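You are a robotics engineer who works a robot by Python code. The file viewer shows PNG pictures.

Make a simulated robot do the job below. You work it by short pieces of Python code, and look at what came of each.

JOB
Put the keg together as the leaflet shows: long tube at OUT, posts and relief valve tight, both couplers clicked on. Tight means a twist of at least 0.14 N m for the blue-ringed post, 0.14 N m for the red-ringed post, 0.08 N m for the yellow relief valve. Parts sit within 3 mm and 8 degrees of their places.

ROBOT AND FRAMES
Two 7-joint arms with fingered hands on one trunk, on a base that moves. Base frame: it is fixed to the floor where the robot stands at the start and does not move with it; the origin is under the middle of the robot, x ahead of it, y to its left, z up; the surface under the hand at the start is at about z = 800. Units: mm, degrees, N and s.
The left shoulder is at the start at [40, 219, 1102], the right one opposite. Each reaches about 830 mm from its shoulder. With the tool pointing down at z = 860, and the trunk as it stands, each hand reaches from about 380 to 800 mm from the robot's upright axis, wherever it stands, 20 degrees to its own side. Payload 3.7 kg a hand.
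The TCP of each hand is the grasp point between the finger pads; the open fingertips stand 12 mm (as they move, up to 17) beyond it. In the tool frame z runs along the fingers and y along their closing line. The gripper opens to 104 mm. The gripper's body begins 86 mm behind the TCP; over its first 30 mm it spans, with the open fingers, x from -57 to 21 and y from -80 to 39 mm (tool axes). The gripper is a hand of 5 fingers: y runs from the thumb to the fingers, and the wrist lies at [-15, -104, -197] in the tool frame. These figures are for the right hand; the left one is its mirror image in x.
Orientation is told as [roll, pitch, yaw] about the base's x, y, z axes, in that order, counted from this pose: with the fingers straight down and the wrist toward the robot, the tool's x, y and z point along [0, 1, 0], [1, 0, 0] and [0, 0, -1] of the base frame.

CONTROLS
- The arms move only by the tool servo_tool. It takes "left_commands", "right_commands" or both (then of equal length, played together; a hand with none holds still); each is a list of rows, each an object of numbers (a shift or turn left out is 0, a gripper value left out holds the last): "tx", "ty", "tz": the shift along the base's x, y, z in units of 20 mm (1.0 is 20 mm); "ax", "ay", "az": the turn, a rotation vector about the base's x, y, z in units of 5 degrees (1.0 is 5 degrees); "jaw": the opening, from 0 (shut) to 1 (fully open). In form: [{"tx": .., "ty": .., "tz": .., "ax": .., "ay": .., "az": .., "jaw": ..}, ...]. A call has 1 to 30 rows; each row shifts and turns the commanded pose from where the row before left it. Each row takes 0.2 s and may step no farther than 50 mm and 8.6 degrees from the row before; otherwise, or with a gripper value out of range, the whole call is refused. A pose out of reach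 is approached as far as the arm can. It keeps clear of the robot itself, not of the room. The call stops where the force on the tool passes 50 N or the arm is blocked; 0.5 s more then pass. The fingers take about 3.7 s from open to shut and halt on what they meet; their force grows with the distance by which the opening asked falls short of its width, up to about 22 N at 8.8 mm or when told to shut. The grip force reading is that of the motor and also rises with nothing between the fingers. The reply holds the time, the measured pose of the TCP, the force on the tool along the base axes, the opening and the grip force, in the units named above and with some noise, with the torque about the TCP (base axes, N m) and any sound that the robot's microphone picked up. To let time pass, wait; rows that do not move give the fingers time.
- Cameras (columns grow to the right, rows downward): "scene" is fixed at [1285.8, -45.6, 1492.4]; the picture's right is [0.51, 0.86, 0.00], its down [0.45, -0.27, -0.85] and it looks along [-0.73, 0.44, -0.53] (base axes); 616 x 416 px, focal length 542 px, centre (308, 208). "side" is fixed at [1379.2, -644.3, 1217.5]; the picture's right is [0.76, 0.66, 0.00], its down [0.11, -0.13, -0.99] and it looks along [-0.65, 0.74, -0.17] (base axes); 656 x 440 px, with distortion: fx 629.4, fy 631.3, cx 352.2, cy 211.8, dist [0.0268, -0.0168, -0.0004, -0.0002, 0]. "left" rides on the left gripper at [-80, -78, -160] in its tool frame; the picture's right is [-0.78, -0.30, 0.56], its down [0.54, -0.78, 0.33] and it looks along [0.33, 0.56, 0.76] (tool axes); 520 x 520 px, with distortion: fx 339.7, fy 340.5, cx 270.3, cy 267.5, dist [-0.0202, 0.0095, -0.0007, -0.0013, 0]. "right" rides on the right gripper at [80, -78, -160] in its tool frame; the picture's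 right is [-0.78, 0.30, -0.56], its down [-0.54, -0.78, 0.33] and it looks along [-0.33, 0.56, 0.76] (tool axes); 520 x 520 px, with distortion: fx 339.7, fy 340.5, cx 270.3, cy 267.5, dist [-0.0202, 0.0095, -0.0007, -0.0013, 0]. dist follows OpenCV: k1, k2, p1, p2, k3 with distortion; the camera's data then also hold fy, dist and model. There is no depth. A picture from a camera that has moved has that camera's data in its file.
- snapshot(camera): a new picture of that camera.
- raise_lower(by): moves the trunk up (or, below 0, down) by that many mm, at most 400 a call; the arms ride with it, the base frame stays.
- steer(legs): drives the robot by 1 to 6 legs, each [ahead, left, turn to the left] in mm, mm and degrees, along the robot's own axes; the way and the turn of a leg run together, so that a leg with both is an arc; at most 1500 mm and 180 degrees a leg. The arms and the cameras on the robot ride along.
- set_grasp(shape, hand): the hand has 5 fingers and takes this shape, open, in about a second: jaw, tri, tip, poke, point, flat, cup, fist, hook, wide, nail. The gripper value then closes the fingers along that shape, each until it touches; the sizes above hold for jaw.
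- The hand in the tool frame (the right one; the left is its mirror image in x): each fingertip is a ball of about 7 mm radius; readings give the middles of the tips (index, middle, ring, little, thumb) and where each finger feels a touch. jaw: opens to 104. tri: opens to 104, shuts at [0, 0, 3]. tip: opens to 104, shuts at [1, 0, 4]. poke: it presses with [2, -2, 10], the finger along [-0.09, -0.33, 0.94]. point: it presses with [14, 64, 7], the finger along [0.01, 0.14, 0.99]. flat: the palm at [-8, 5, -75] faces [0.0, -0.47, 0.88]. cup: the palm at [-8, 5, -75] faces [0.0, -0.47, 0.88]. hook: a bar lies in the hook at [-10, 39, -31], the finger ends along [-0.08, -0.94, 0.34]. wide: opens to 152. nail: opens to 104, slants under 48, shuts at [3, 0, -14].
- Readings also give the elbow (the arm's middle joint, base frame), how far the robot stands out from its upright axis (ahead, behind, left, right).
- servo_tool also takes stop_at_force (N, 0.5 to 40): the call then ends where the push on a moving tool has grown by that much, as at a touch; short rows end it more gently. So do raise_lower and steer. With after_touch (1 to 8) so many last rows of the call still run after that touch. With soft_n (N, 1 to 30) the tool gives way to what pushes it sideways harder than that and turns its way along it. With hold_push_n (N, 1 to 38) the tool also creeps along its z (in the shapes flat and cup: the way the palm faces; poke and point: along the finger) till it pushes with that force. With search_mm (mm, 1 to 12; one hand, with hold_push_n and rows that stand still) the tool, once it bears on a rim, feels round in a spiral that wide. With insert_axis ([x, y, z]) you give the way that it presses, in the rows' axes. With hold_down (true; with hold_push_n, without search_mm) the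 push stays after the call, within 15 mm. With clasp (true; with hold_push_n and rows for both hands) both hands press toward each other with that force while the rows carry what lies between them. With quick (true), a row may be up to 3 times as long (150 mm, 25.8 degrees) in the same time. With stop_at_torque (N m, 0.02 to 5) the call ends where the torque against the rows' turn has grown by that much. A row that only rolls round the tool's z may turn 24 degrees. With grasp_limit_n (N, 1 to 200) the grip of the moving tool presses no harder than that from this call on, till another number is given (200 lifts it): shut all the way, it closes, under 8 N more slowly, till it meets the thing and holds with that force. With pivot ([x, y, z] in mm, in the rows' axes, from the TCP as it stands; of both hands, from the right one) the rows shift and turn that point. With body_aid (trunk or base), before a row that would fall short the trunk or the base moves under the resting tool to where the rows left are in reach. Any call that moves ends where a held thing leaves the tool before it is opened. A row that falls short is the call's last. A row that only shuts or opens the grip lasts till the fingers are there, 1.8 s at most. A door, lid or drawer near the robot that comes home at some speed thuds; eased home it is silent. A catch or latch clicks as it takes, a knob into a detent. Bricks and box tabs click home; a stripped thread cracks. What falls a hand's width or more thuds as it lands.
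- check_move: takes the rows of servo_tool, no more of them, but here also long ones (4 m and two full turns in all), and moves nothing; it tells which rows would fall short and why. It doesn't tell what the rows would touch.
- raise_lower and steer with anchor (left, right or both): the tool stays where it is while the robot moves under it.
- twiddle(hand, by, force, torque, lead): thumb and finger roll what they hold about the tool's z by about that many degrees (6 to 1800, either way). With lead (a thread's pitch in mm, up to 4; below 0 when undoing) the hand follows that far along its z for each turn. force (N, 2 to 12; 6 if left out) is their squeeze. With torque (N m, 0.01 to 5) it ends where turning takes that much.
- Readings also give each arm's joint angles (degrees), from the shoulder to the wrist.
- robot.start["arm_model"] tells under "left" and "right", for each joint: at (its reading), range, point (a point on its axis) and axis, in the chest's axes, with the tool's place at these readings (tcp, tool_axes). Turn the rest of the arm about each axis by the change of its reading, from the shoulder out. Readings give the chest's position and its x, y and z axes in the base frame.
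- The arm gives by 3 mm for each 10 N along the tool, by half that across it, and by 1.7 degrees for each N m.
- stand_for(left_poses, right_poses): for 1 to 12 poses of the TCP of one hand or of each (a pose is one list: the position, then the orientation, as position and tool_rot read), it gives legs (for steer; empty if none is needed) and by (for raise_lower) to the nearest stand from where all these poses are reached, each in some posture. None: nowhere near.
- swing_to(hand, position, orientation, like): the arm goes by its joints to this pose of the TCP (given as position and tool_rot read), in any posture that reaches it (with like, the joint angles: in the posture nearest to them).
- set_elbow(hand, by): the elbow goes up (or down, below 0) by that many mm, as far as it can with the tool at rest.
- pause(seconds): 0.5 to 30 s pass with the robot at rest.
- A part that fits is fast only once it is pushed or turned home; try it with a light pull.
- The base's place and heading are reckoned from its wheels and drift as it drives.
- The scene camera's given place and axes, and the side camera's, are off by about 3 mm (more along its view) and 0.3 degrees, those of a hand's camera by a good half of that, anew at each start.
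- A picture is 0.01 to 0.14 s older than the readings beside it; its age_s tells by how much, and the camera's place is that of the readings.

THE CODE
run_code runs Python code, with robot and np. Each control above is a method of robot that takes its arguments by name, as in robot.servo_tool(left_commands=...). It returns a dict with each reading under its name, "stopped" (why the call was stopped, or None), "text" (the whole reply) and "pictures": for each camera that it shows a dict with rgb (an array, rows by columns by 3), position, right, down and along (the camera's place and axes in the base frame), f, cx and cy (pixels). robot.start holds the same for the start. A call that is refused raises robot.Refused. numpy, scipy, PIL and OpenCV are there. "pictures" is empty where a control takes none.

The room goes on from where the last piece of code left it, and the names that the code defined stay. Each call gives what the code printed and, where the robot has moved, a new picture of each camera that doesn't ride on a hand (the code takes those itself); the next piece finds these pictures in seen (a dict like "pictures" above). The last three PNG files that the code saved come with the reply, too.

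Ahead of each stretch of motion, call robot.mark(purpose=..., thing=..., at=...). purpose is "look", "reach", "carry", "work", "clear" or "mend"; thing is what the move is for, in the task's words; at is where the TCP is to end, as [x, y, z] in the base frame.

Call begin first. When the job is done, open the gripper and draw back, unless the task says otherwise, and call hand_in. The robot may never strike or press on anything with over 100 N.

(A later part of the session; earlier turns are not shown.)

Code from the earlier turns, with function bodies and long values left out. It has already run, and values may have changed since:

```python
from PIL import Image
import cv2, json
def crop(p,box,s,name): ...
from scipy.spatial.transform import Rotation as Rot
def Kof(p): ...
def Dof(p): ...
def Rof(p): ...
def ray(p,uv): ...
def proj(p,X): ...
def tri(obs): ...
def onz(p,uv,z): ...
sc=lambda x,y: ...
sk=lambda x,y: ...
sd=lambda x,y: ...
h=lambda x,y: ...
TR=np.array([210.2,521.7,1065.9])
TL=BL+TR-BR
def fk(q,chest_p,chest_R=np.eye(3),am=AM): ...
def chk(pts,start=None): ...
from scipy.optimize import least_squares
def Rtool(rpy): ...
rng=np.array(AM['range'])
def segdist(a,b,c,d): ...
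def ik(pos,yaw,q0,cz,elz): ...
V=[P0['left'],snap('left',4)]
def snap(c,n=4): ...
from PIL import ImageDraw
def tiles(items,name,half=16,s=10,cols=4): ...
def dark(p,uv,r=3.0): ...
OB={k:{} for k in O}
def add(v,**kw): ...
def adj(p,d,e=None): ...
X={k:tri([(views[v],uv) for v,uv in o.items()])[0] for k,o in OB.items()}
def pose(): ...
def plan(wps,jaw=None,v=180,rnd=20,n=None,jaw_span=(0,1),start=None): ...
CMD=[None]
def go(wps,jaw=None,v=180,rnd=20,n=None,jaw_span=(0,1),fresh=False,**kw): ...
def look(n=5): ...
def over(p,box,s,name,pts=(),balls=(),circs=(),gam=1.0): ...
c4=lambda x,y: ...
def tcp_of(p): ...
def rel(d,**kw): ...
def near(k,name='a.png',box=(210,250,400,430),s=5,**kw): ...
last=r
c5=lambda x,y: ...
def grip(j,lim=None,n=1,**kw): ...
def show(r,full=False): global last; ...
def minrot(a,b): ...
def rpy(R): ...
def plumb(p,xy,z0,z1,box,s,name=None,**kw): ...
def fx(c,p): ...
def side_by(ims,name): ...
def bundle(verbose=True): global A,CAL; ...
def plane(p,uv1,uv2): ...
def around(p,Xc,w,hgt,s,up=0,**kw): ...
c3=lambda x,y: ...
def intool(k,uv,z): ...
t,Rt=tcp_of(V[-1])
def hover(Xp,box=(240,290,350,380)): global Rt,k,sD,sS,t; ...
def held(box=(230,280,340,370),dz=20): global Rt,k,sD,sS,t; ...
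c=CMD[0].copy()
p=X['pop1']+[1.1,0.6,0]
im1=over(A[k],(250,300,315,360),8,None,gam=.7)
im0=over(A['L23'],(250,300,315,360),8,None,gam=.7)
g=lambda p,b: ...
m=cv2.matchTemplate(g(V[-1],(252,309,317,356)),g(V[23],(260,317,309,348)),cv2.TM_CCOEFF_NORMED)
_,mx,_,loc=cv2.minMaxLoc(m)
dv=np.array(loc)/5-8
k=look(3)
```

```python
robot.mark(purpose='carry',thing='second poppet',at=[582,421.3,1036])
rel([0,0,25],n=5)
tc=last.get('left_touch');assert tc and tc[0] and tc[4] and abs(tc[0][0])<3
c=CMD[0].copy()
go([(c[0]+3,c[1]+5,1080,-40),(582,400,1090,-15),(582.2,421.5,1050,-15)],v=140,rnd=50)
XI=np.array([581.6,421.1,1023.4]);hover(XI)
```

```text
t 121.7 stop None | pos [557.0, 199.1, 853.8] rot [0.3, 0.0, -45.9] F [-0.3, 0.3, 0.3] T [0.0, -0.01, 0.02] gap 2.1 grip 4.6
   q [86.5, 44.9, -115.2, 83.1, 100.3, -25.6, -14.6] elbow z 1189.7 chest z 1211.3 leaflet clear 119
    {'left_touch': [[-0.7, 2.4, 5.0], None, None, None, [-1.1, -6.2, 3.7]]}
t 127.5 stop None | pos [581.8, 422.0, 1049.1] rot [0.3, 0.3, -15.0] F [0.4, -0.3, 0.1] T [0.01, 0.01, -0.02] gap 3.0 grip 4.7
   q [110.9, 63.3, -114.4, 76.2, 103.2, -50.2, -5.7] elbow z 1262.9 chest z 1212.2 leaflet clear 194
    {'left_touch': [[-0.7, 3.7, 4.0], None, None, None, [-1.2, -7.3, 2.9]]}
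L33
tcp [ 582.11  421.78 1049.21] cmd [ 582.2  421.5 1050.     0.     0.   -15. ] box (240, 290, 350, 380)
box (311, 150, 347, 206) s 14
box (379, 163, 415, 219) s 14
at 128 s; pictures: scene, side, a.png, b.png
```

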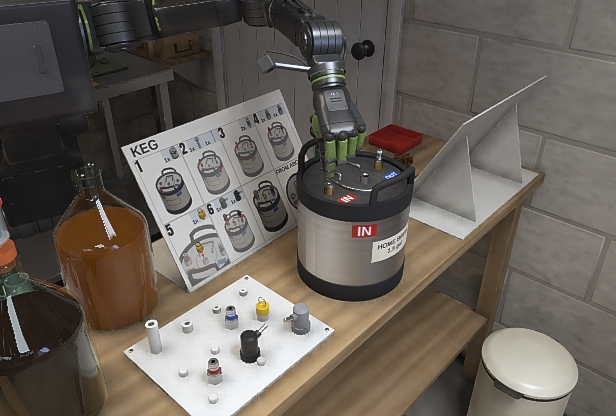

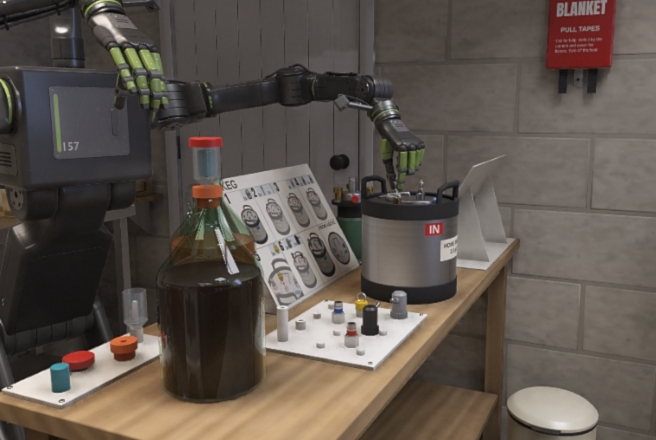

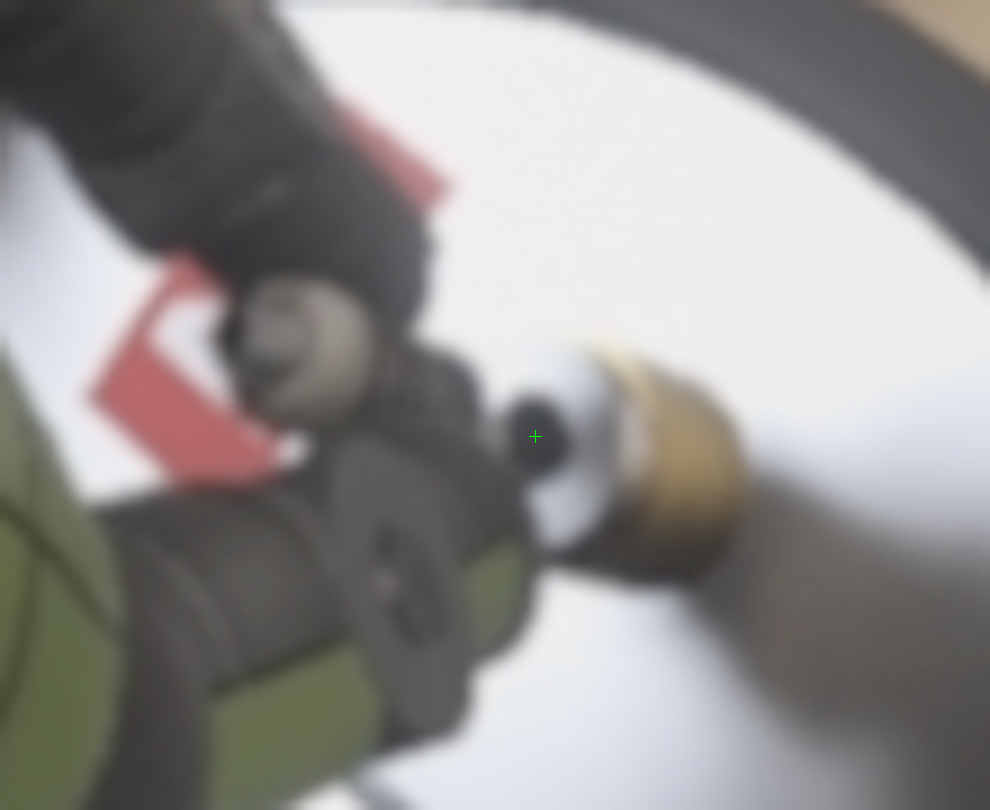

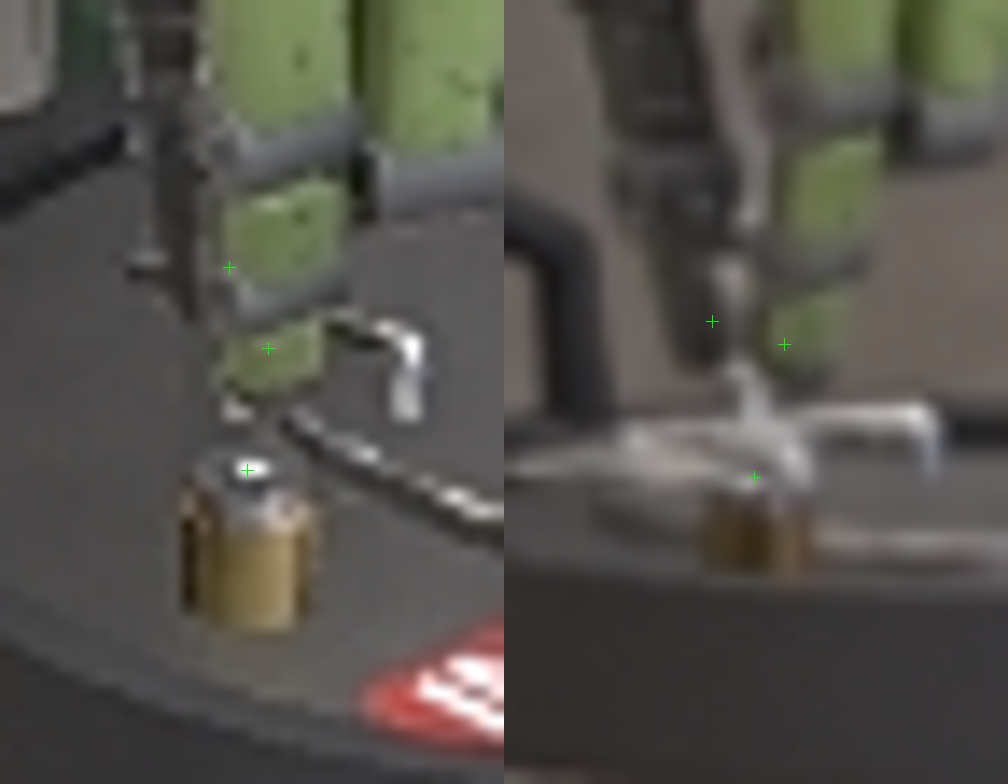

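```python
a=intool(k,(240+532/9,290+437/9),1023.2)[1];b=intool('L27',(240+499/9,290+436/9),1023.2)[1];print(a,b)
add(k,INf=(240+532/9,290+437/9))
d=Rt@np.r_[(a-b)[:2]-np.array([-.6,-.6]),0];print(d);assert np.linalg.norm(d)<2
c=CMD[0].copy()
go([(c[0]+d[0],c[1]+d[1],c[2]-3,-15),(c[0]+d[0],c[1]+d[1],1035.3,-15)],n=12,rnd=2,stop_at_force=1.8)
hover(XI)
```

```text
[-0.62  0.01 26.01] [-0.1  -0.41 21.99]
[ 1.   -0.19 -0.01]
t 130.4 stop None | pos [582.5, 421.0, 1034.7] rot [0.3, 0.3, -14.9] F [0.2, 0.9, -0.6] T [-0.01, 0.04, 0.0] gap 3.1 grip 4.3
   q [109.1, 63.3, -114.4, 76.3, 102.8, -48.4, -5.6] elbow z 1258.5 chest z 1212.2 leaflet clear 188
    {'left_touch': [[0.4, 3.8, 3.5], None, None, None, [-0.8, -6.9, 2.3]]}
L34
tcp [ 582.14  420.54 1032.96] cmd [ 583.2   421.31 1035.3     0.      0.    -15.  ] box (240, 290, 350, 380)
box (311, 150, 347, 206) s 14
box (379, 163, 415, 219) s 14
at 130 s; pictures: scene, side, a.png, b.png
```

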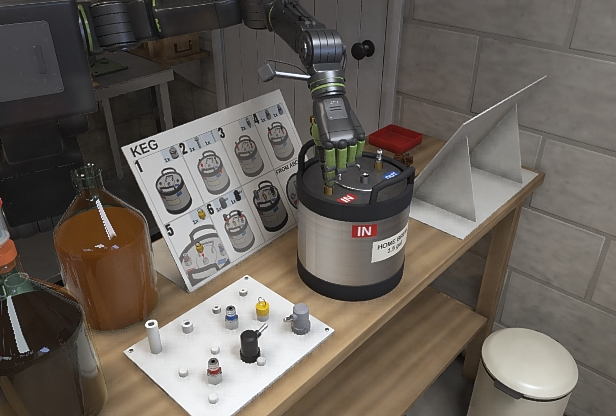

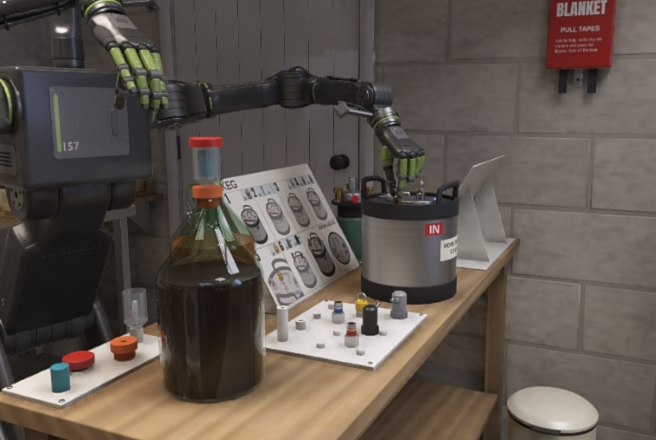

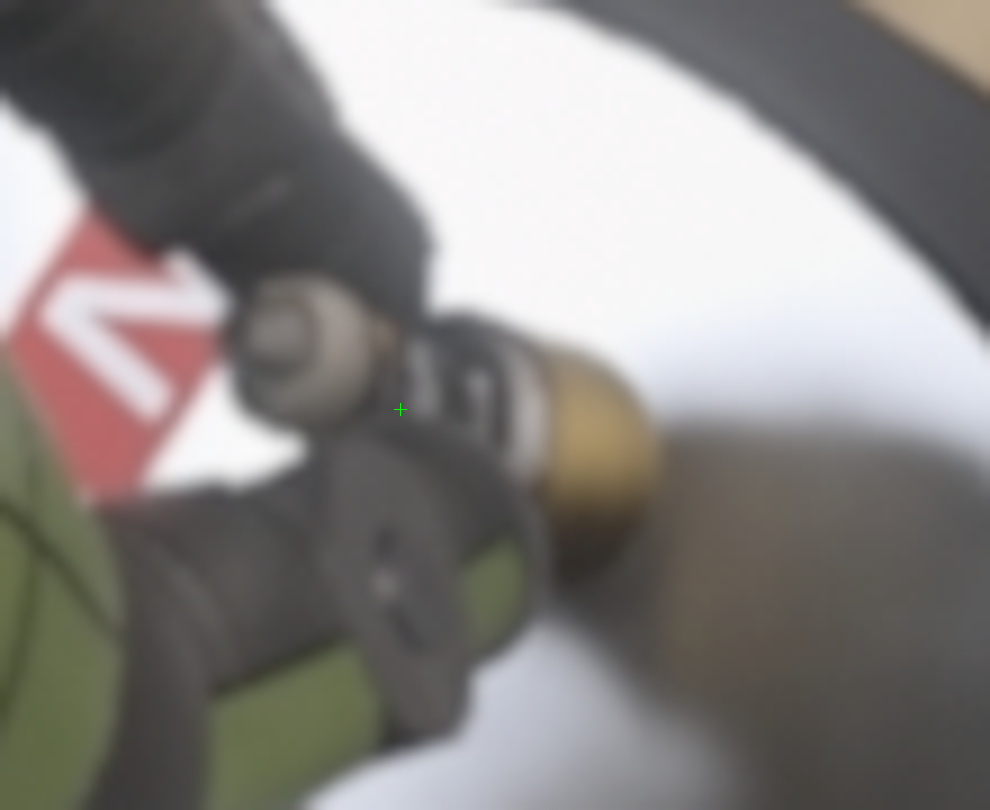

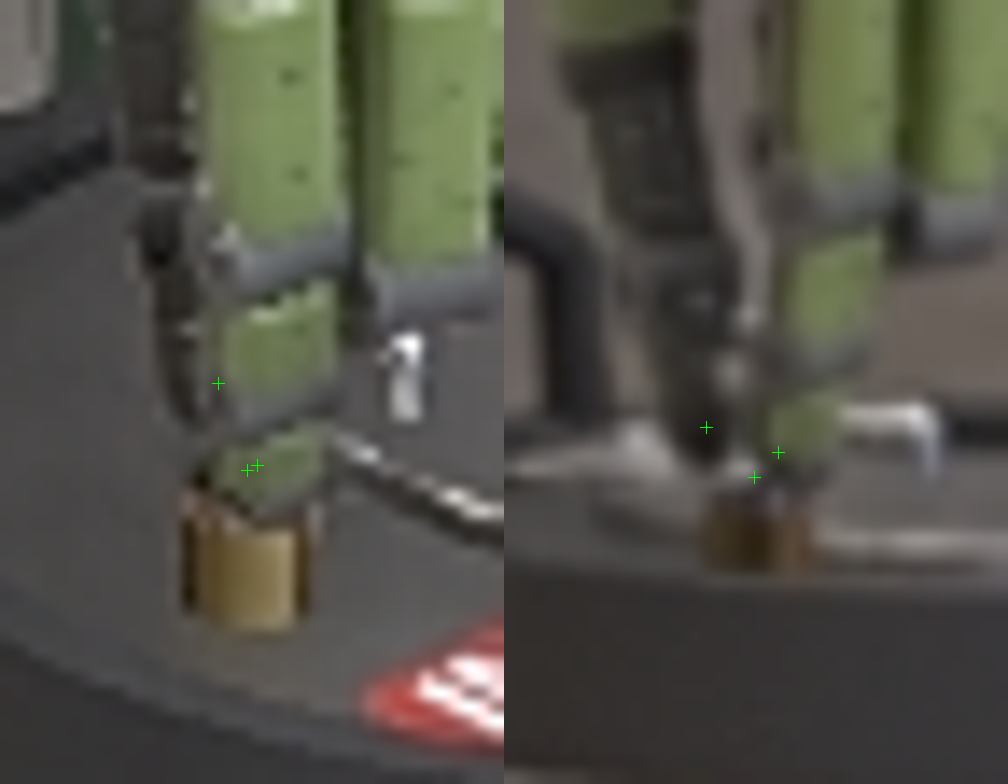

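```python
robot.mark(purpose='clear',thing='second poppet',at=[583,421,1035])
grip(0.2,n=2)
k=look(3);near(k,box=(240,290,350,380),s=7,pts=[XI+[0,0,23]])
def top(p,c,z,half=24,s=8):
    n=2*half*s;u,v=np.meshgrid((np.arange(n)+.5)/s-half,(np.arange(n)+.5)/s-half)
    W=np.stack([c[0]+u,c[1]-v,np.full_like(u,z)],-1)
    uv=proj(p,W.reshape(-1,3)).reshape(n,n,2).astype(np.float32)-.5
    im=Image.fromarray(cv2.remap(p['rgb'],uv[...,0],uv[...,1],cv2.INTER_CUBIC));d=ImageDraw.Draw(im);d.line([n/2-5,n/2,n/2+5,n/2],fill='lime');d.line([n/2,n/2-5,n/2,n/2+5],fill='lime');return im
side_by([top(A['L15'],X['blue'],827),top(A['L3'],X['blue'],827),top(A['L8'],X['red'],827),top(A['L9'],X['red'],827)],'b.png')
zs=[808,818,828,838,848]
side_by([around(A['D'],X['red'],14,30,16,up=-22,pts=[(*X['red'][:2],z) for z in zs]),around(A['D'],X['yel'],14,24,16,up=-10,pts=[(*X['yel'][:2],z) for z in zs]),around(A['D'],X['grey'],16,32,16,up=-26,pts=[(*X['grey'][:2],z) for z in zs])],'c.png')
```

```text
t 131.9 stop None | pos [582.6, 420.7, 1034.8] rot [0.3, 0.3, -15.0] F [-0.5, 0.5, 0.8] T [-0.01, 0.03, -0.01] gap 20.9 grip 0.1
   q [109.1, 63.3, -114.4, 76.3, 102.8, -48.4, -5.6] elbow z 1258.5 chest z 1212.2 leaflet clear 188
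    {'left_mean force': [0.34, 0.08, 0.0]}
   tips [[0.2, 17.8, 4.2], [8.9, -4.8, -48.0], [-0.3, -18.1, 3.4]]
L35
box (338, 315, 366, 353) s 16
box (347, 287, 375, 325) s 16
box (383, 287, 415, 325) s 16
at 132 s; pictures: scene, side, a.png, b.png, c.png
```

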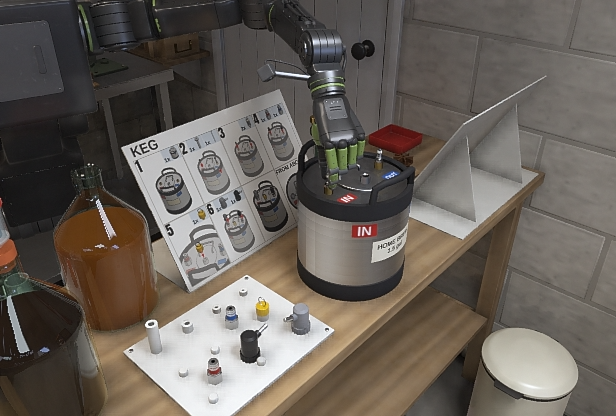

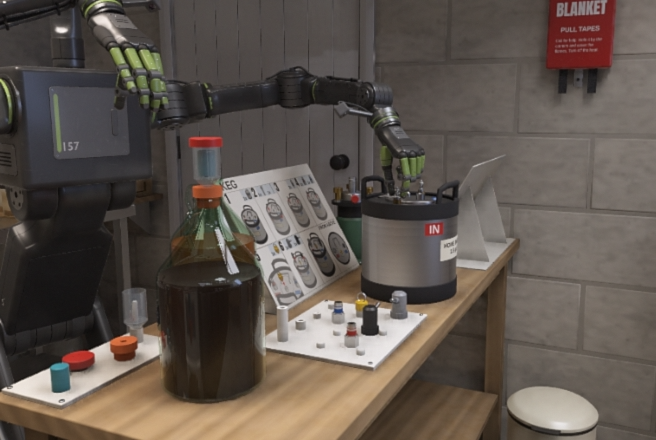

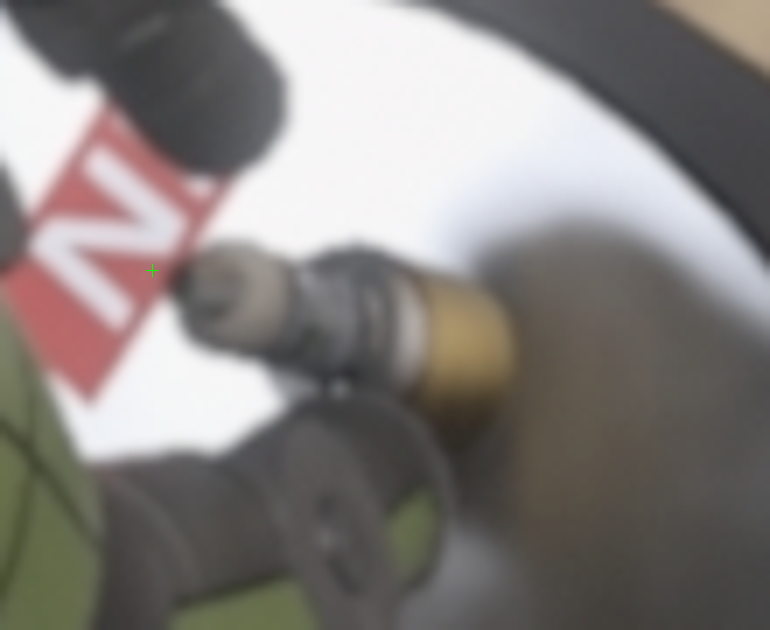

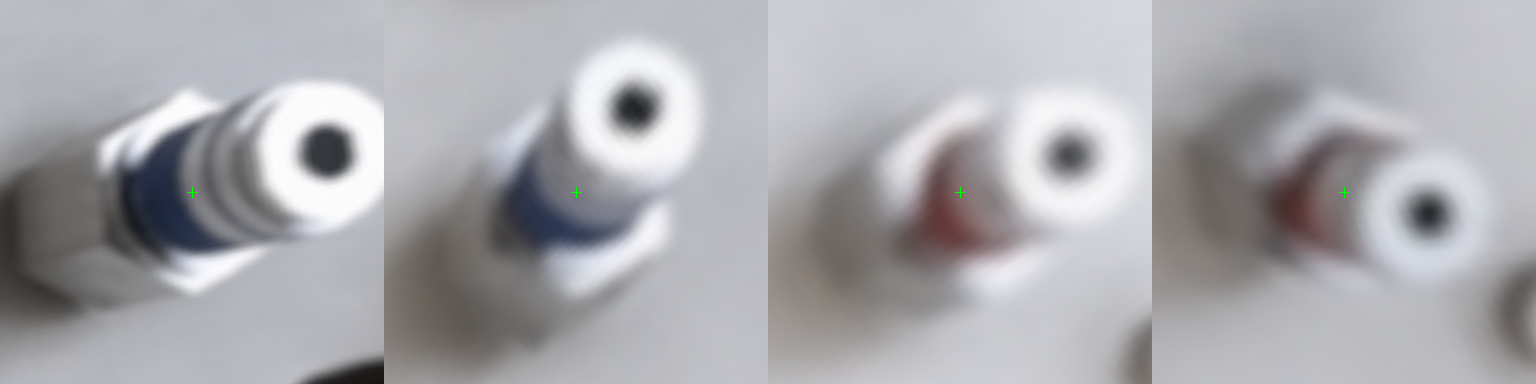

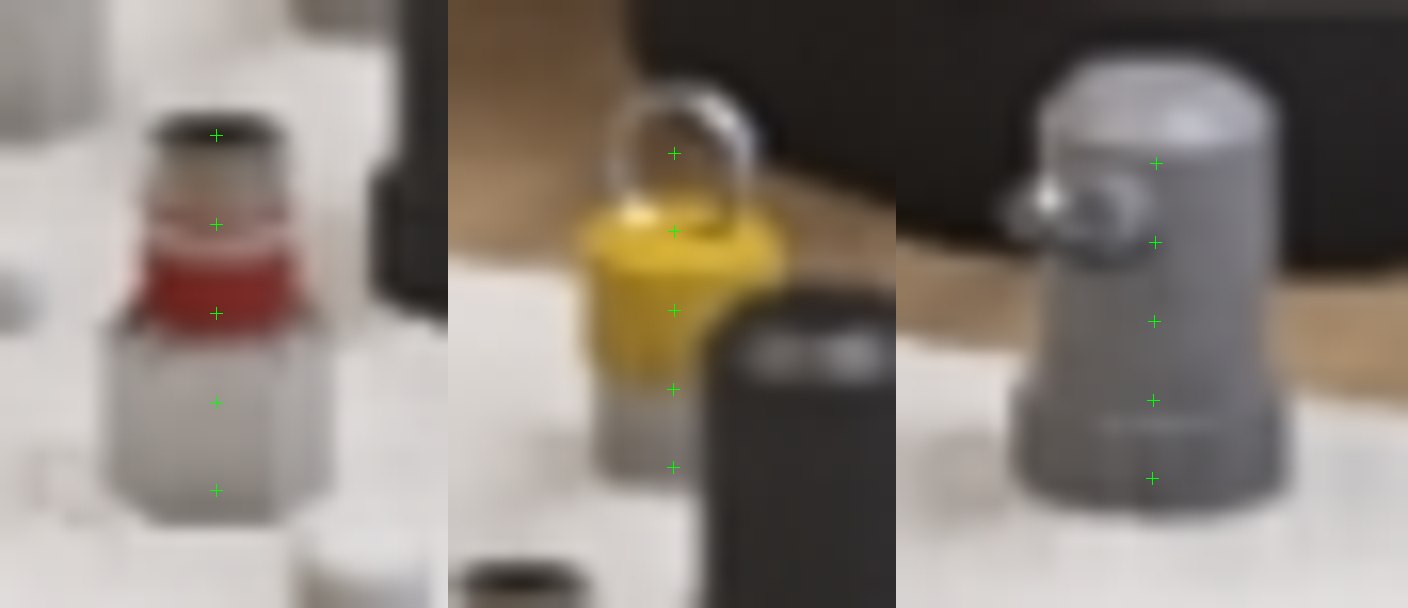

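```python
def ik3(pos,yaw,q3,cz=1212):
    cp=np.array([4,0,cz]);Rt=Rtool([0,0,yaw])
    def f(q):
        pts,R=fk(q,cp)
        return np.r_[pts[-1]-pos,Rot.from_matrix(R@Rt.T).as_rotvec()*300,(q[2]-q3)*0.1]
    s=least_squares(f,[85,30,q3,60,90,-25,0],bounds=(rng[:,0],rng[:,1]),max_nfev=80);pts=fk(s.x,cp)[0]
    return np.round(s.x),round(np.linalg.norm(s.fun[:6]),1),np.round(pts[3]),round(min(segdist(pts[3],pts[5],TL,TR),segdist(pts[1],pts[3],TL,TR)))
for nm,p,y in [('red',(703,134,823),11),('blue',(606,207,823),1),('black',(686,203,835),-10),('grey',(675,308,835),0),('yel',(616,262,832),-20)]:
    for q3 in (-100,-115,-130): print(nm,*ik3(np.array(p),y,q3))
c=CMD[0].copy()
rows,_=plan([(c[0],c[1],1105,-15),(660,220,1080,8),(703,134,940,11),(703,134,823,11)],start=(c[:3],c[3:]));print(robot.check_move(left_commands=rows)['text'])
```

```text
red [  74.    8. -100.   35.   58.  -45.   58.] 0.0 [ 346.  242. 1121.] 68
red [  78.    7. -115.   35.   70.  -40.   61.] 0.0 [ 351.  236. 1138.] 84
red [  82.    4. -130.   35.   83.  -36.   63.] 0.0 [ 355.  226. 1154.] 98
blue [  73.   37. -100.   79.   44.  -46.   66.] 0.0 [ 295.  395. 1134.] 78
blue [  82.   35. -115.   79.   47.  -40.   74.] 0.0 [ 309.  386. 1168.] 109
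blue [  90.   31. -130.   79.   49.  -34.   84.] 0.0 [ 323.  367. 1202.] 128
black [  75.   25. -100.   49.   75.  -34.   25.] 0.0 [ 329.  333. 1136.] 83
black [  81.   23. -115.   49.   86.  -28.   27.] 0.0 [ 337.  326. 1159.] 104
black [  86.   20. -130.   49.   99.  -22.   27.] 0.0 [ 344.  312. 1181.] 123
grey [  75.   35. -100.   51.   74.  -34.   29.] 0.0 [ 305.  383. 1141.] 85
grey [  81.   33. -115.   51.   83.  -28.   31.] 0.0 [ 314.  377. 1163.] 107
grey [  87.   30. -130.   51.   95.  -22.   32.] 0.0 [ 323.  365. 1185.] 125
yel [  75.   43. -100.   70.   76.  -31.   15.] 0.0 [ 277.  422. 1145.] 86
yel [  83.   42. -115.   70.   83.  -24.   18.] 0.0 [ 289.  415. 1173.] 113
yel [  90.   38. -130.   70.   92.  -17.   19.] 0.0 [ 302.  401. 1201.] 135
every row is in reach
left fingertips at the last pose, as now bent (base frame): [[720.0, 137.0, 818.0], [696.0, 140.0, 870.0], [692.0, 157.0, 879.0], [687.0, 168.0, 885.0], [685.0, 130.0, 819.0]]
at 132 s; pictures: scene, side
```

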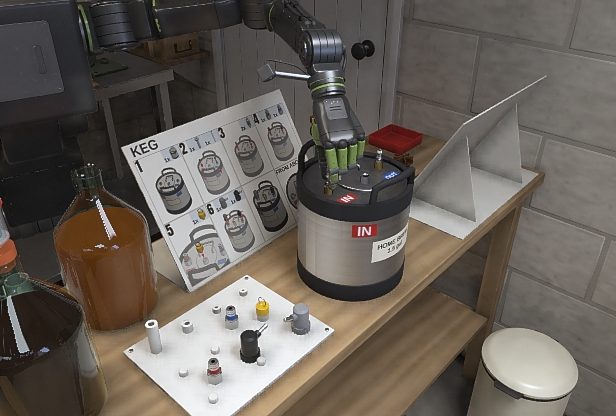

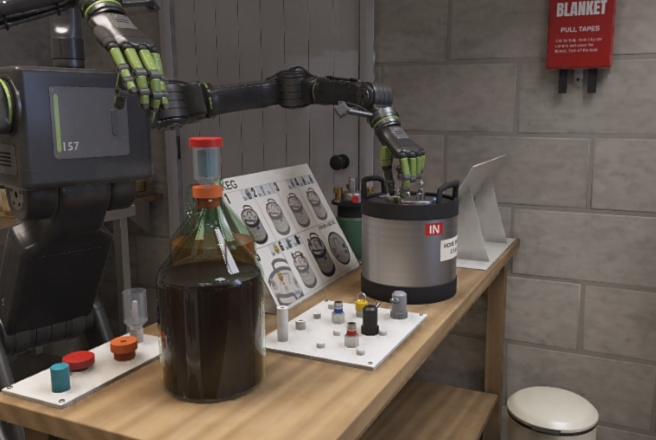

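```python
print(X['red'],X['blue'])
p=X['red']+[0.6,0.6,0]
robot.mark(purpose='reach',thing='red-ringed post',at=[p[0],p[1],824])
go([(c[0],c[1],1105,-15),(660,240,1080,6),(p[0],p[1],950,11),(p[0],p[1],872,11)],v=170,rnd=40,jaw=0.36,jaw_span=(0.3,0.8))
hover(X['red'])
```

```text
[702.17 134.44 848.58] [605.41 207.21 848.65]
t 137.3 stop None | pos [703.2, 134.4, 871.1] rot [0.1, 0.1, 10.9] F [-0.5, 0.4, -0.6] T [0.04, 0.0, 0.0] gap 35.9 grip 0.1
   q [85.3, 10.5, -116.7, 45.0, 70.9, -44.7, 64.1] elbow z 1176.2 chest z 1211.9 leaflet clear 120
L36
tcp [703.34 135.43 870.59] cmd [702.77 135.04 872.     0.     0.    11.  ] box (240, 290, 350, 380)
box (195, 327, 231, 383) s 14
box (334, 289, 370, 345) s 14
at 137 s; pictures: scene, side, a.png, b.png
```

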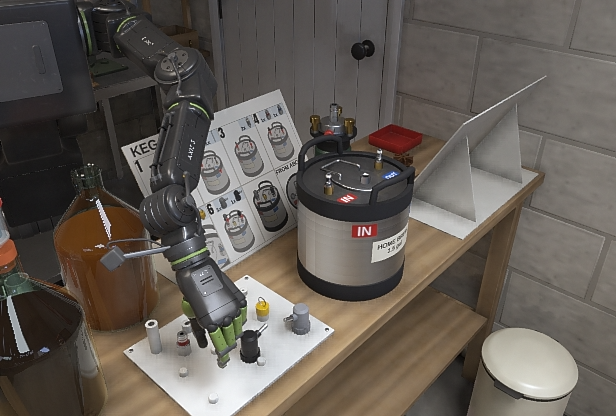

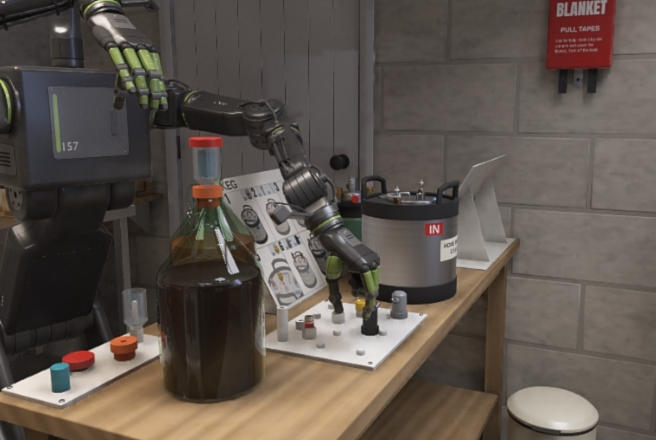

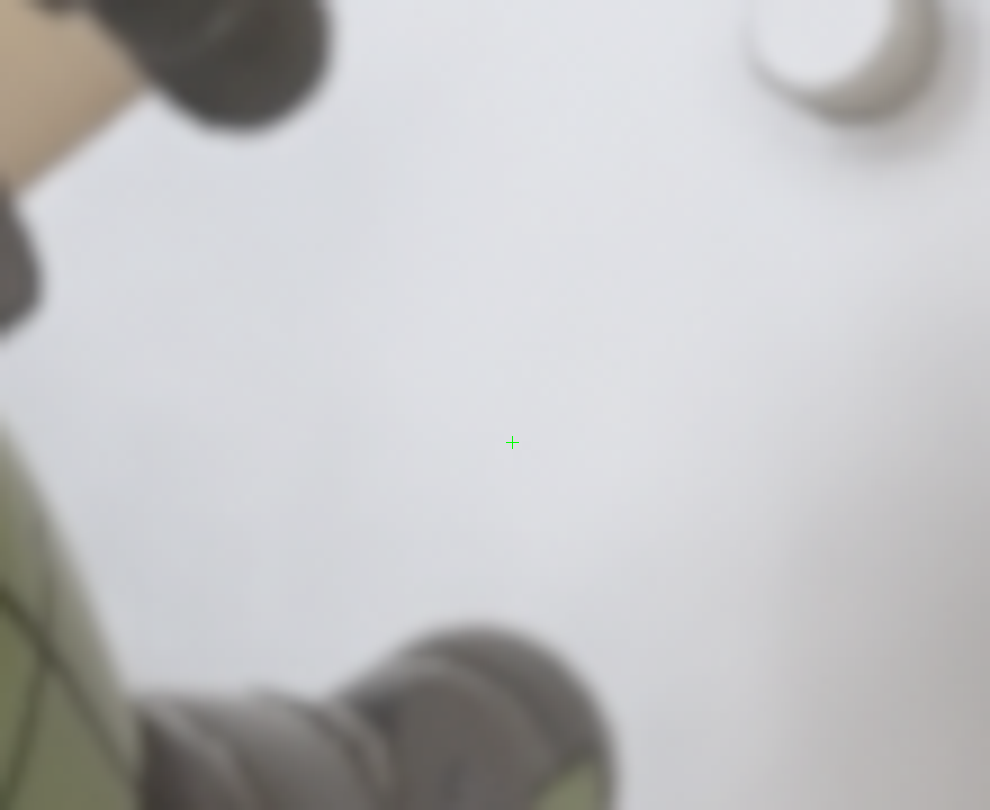

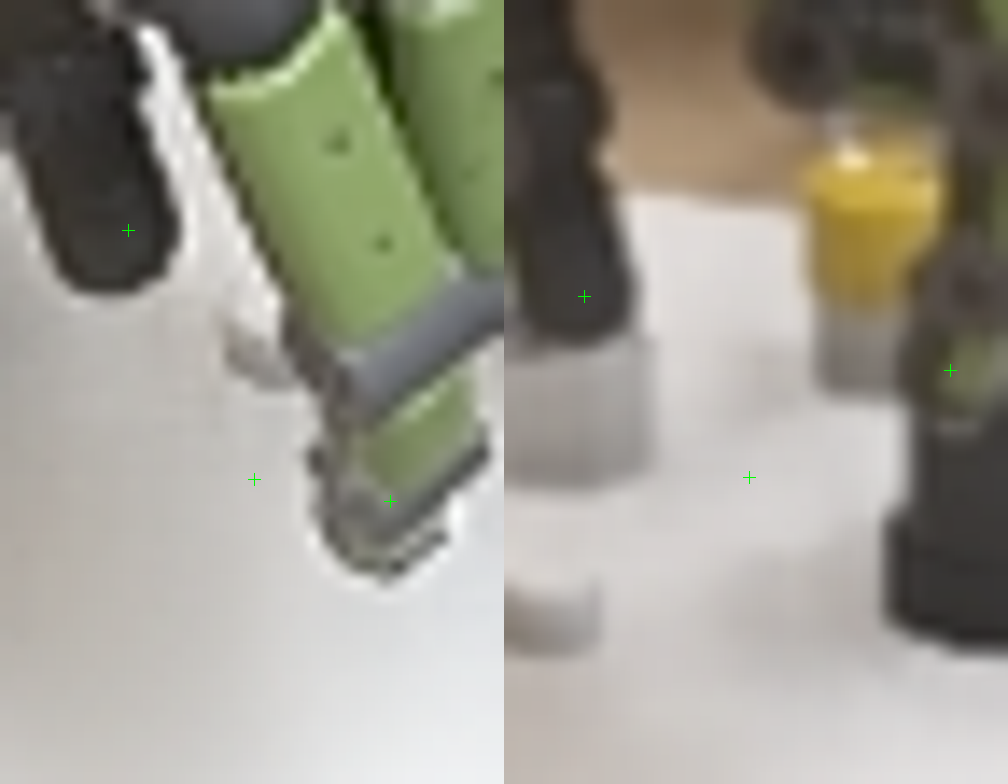

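```python
print(last['text'])
sS=snap('scene',5);sD=snap('side',5);pr=snap('right',3)
crop(sS,(115,240,345,416),5,'a.png');crop(sD,(255,160,475,380),5,'b.png')
side_by([over(A[k],(160,160,520,520),2,None),over(pr,(0,60,180,300),3,None)],'c.png')
```

```text
time_s: 137.3
left_position: [703.2, 134.4, 871.1]
left_tool_rot: [0.1, 0.1, 10.9]
left_ft_force: [-0.5, 0.4, -0.6]
left_ft_torque: [0.04, 0.0, 0.0]
left_finger_gap: 35.9
left_grasp_force: 0.1
left_shape: tip
left_fingertips: [[0.4, 26.1, 4.0], [8.6, -4.7, -46.7], [25.5, -7.1, -54.6], [36.9, -7.8, -61.8], [0.8, -25.8, 3.5]]
left_joint angles: [85.3, 10.5, -116.7, 45.0, 70.9, -44.7, 64.1]
left_elbow: [354.6, 259.6, 1176.2]
right_position: [468.4, -107.0, 1217.4]
right_tool_rot: [-0.1, 0.2, 0.0]
right_ft_force: [-0.1, -0.1, -0.4]
right_ft_torque: [0.04, -0.02, -0.01]
right_finger_gap: 103.6
right_grasp_force: 0.1
right_shape: jaw
right_fingertips: [[6.3, 58.0, 2.8], [-10.6, 58.3, 3.9], [-28.2, 58.8, 0.4], [-43.7, 56.9, -19.9], [-0.2, -59.0, 2.0]]
right_joint angles: [108.8, 34.9, -72.9, 108.1, -102.4, 100.5, -110.3]
right_elbow: [294.1, -386.2, 1306.7]
left joints allow a turn about the tool's z of: [30.0, -30.0]
trunk travel left (down, up): [-450.0, 22.0]
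robot x, y, heading: [-3.5, 1.0, 0.1]
stands out: [753.0, 305.0, 337.0, 455.0]
chest position: [4.6, -0.5, 1211.9]
chest axes: [[1.0, 0.0, -0.0035], [0.0, 1.0, 0.0003], [0.0035, -0.0003, 1.0]]
at 137 s; pictures: a.png, b.png, c.png
```

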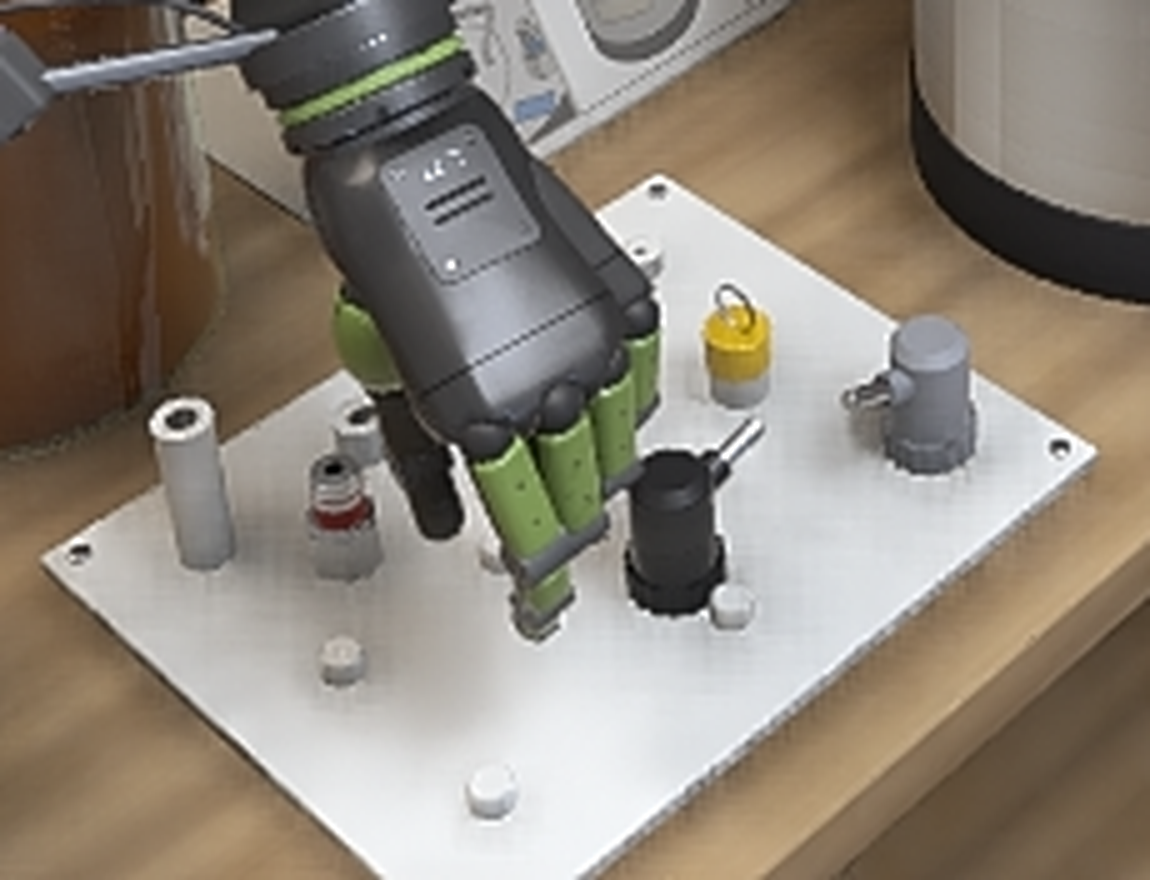

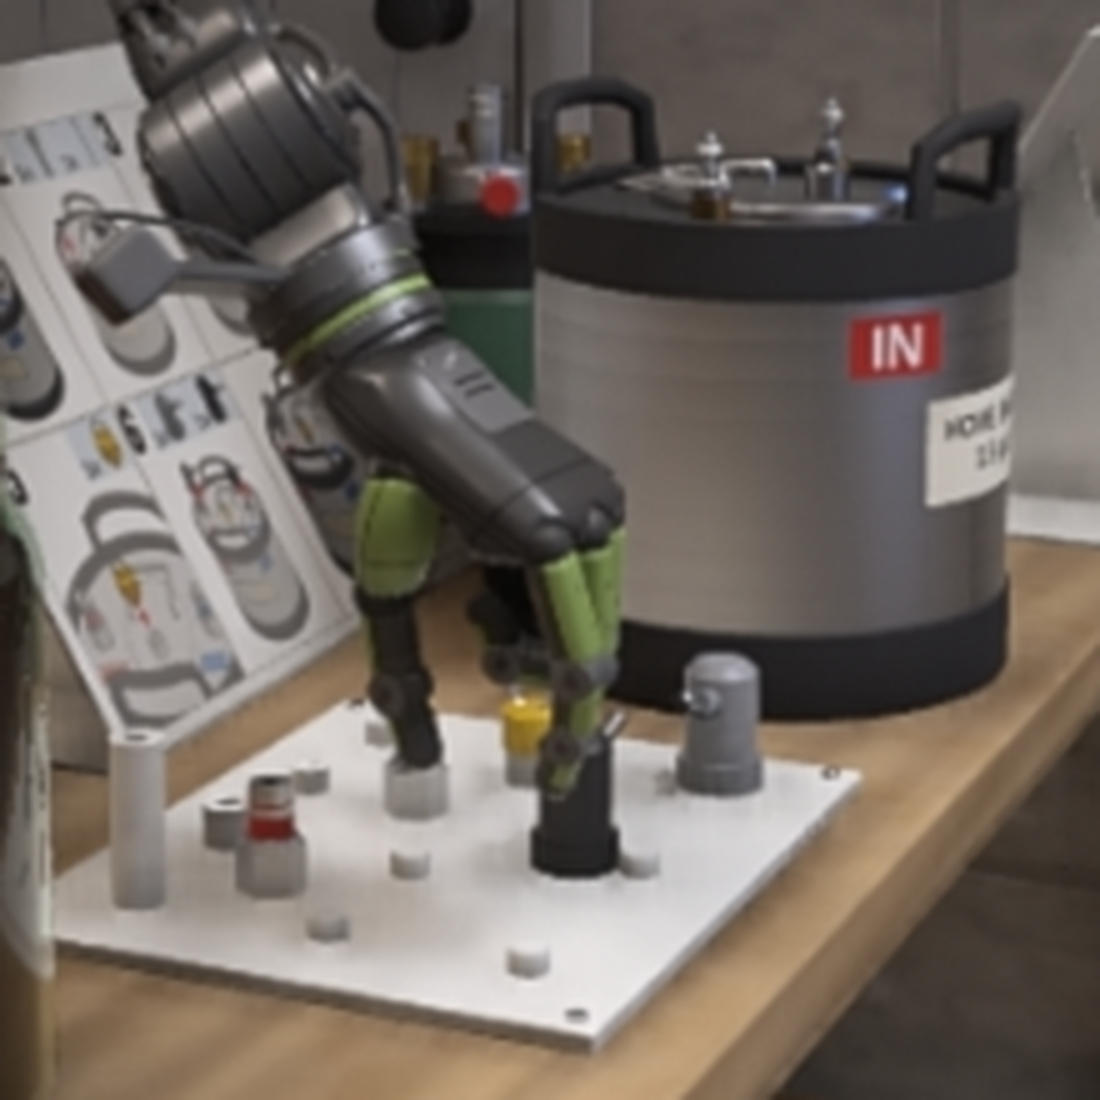

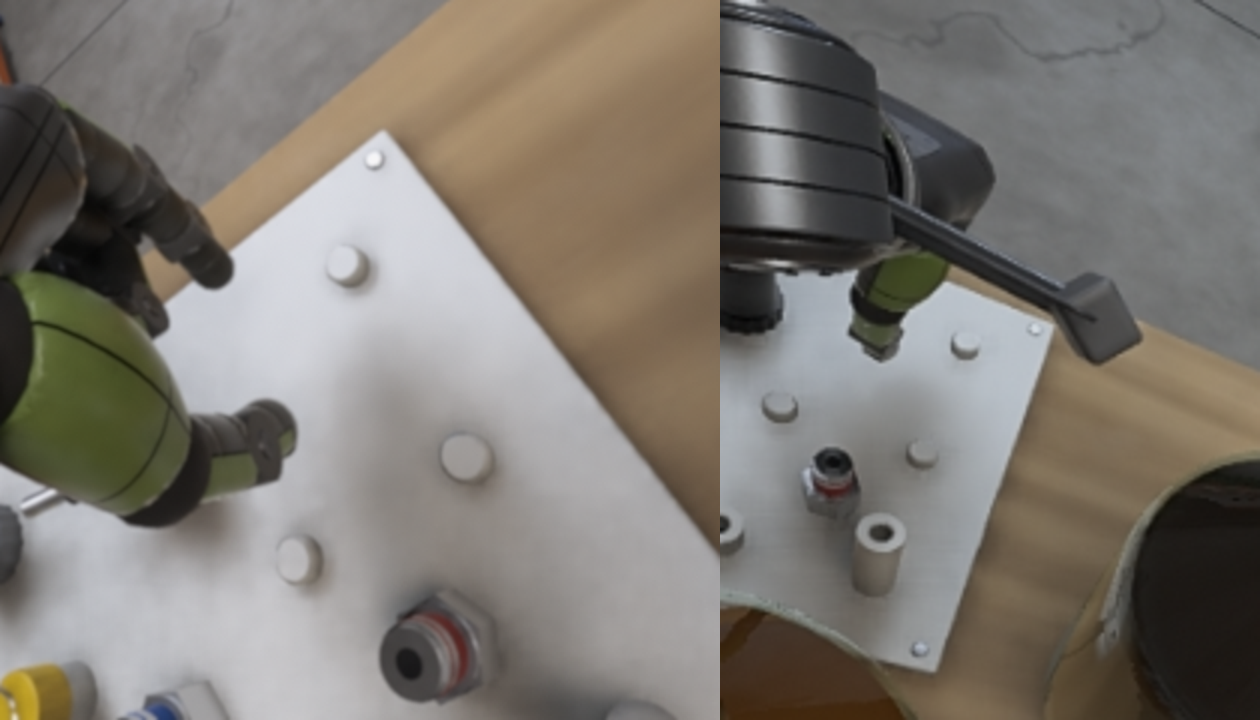

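```python
aR=adj(pr,CAL['R'])
add('L36',red2=(160+408/2,160+663/2),scr3=(160+374/2,160+159/2));add('S',red2=sc(333,467));add('D',red2=sd(270,778))
bundle(['red2','scr3','INf','OUTf'])
side_by([top(A['L36'],X['red2'],827,s=10),top(fx('S',sS),X['red2'],808,s=10),top(aR,X['red2'],827,s=10)],'b.png')
```

```text
[ 1.14 -0.15 -0.54 -0.07 -0.01  0.04] {'L26': array([-0.08,  0.39,  0.06]), 'L33': array([0.03, 0.05, 0.03]), 'L36': array([-0.05, -0.16, -0.06])}
scr3 [775.38  96.43 809.97] {'L2': 0.4, 'L1': 0.3, 'L0': 0.3, 'D': 0.2, 'R': 0.2, 'L9': 0.2, 'L36': 0.0}
INf [ 576.99  418.58 1032.38] {'L21': 0.0, 'L33': 0.0}
OUTf [ 549.35  557.15 1023.56] {'L26': 0.1, 'S': 0.2, 'D': 0.1, 'L13': 1.1}
red2 [620.45 113.42 849.54] {'L36': 0.1, 'S': 0.1, 'D': 0.1}
at 137 s; pictures: b.png
```

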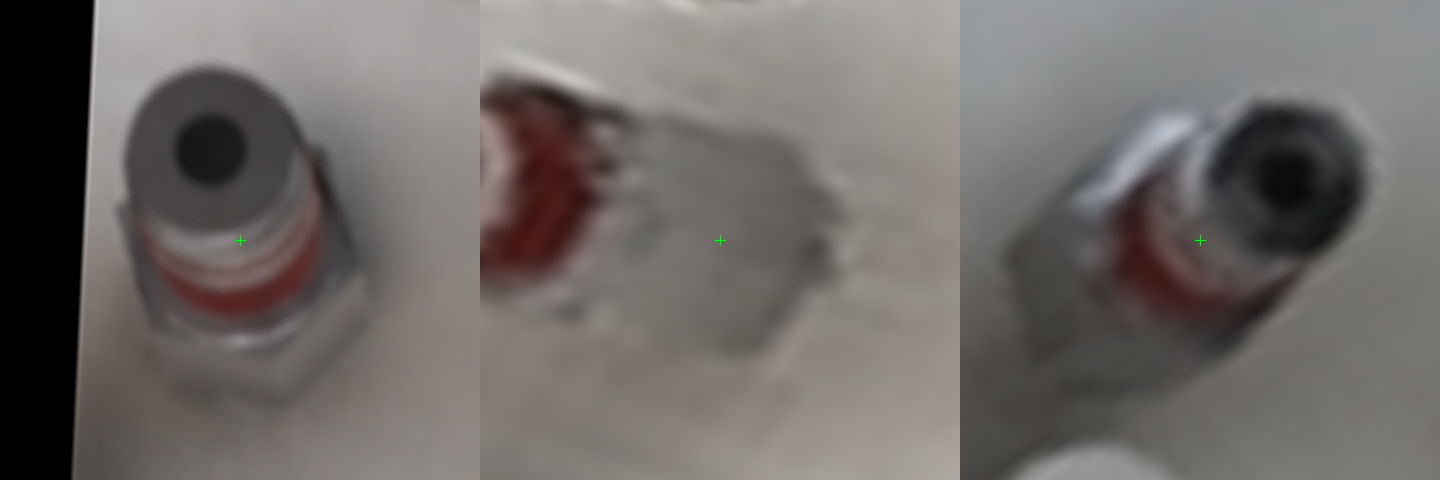

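```python
OB.pop('INf');X.pop('INf')
p=X['red2']+[0.3,0.4,0]
robot.mark(purpose='reach',thing='red-ringed post',at=[p[0],p[1],825])
go([(660,124,880,11),(p[0],p[1],870,11)],v=110,rnd=30)
hover(X['red2'])
```

```text
t 139.3 stop None | pos [618.6, 115.7, 870.5] rot [0.1, 0.1, 10.9] F [0.2, -0.1, 0.2] T [0.01, 0.0, 0.03] gap 35.9 grip 0.1
   q [91.4, 19.2, -121.1, 76.6, 55.6, -52.6, 90.4] elbow z 1207.4 chest z 1211.6 leaflet clear 137
L37
tcp [619.01 114.63 869.3 ] cmd [620.75 113.82 870.     0.     0.    11.  ] box (240, 290, 350, 380)
box (164, 299, 200, 355) s 14
box (291, 282, 327, 338) s 14
at 139 s; pictures: scene, side, a.png, b.png
```

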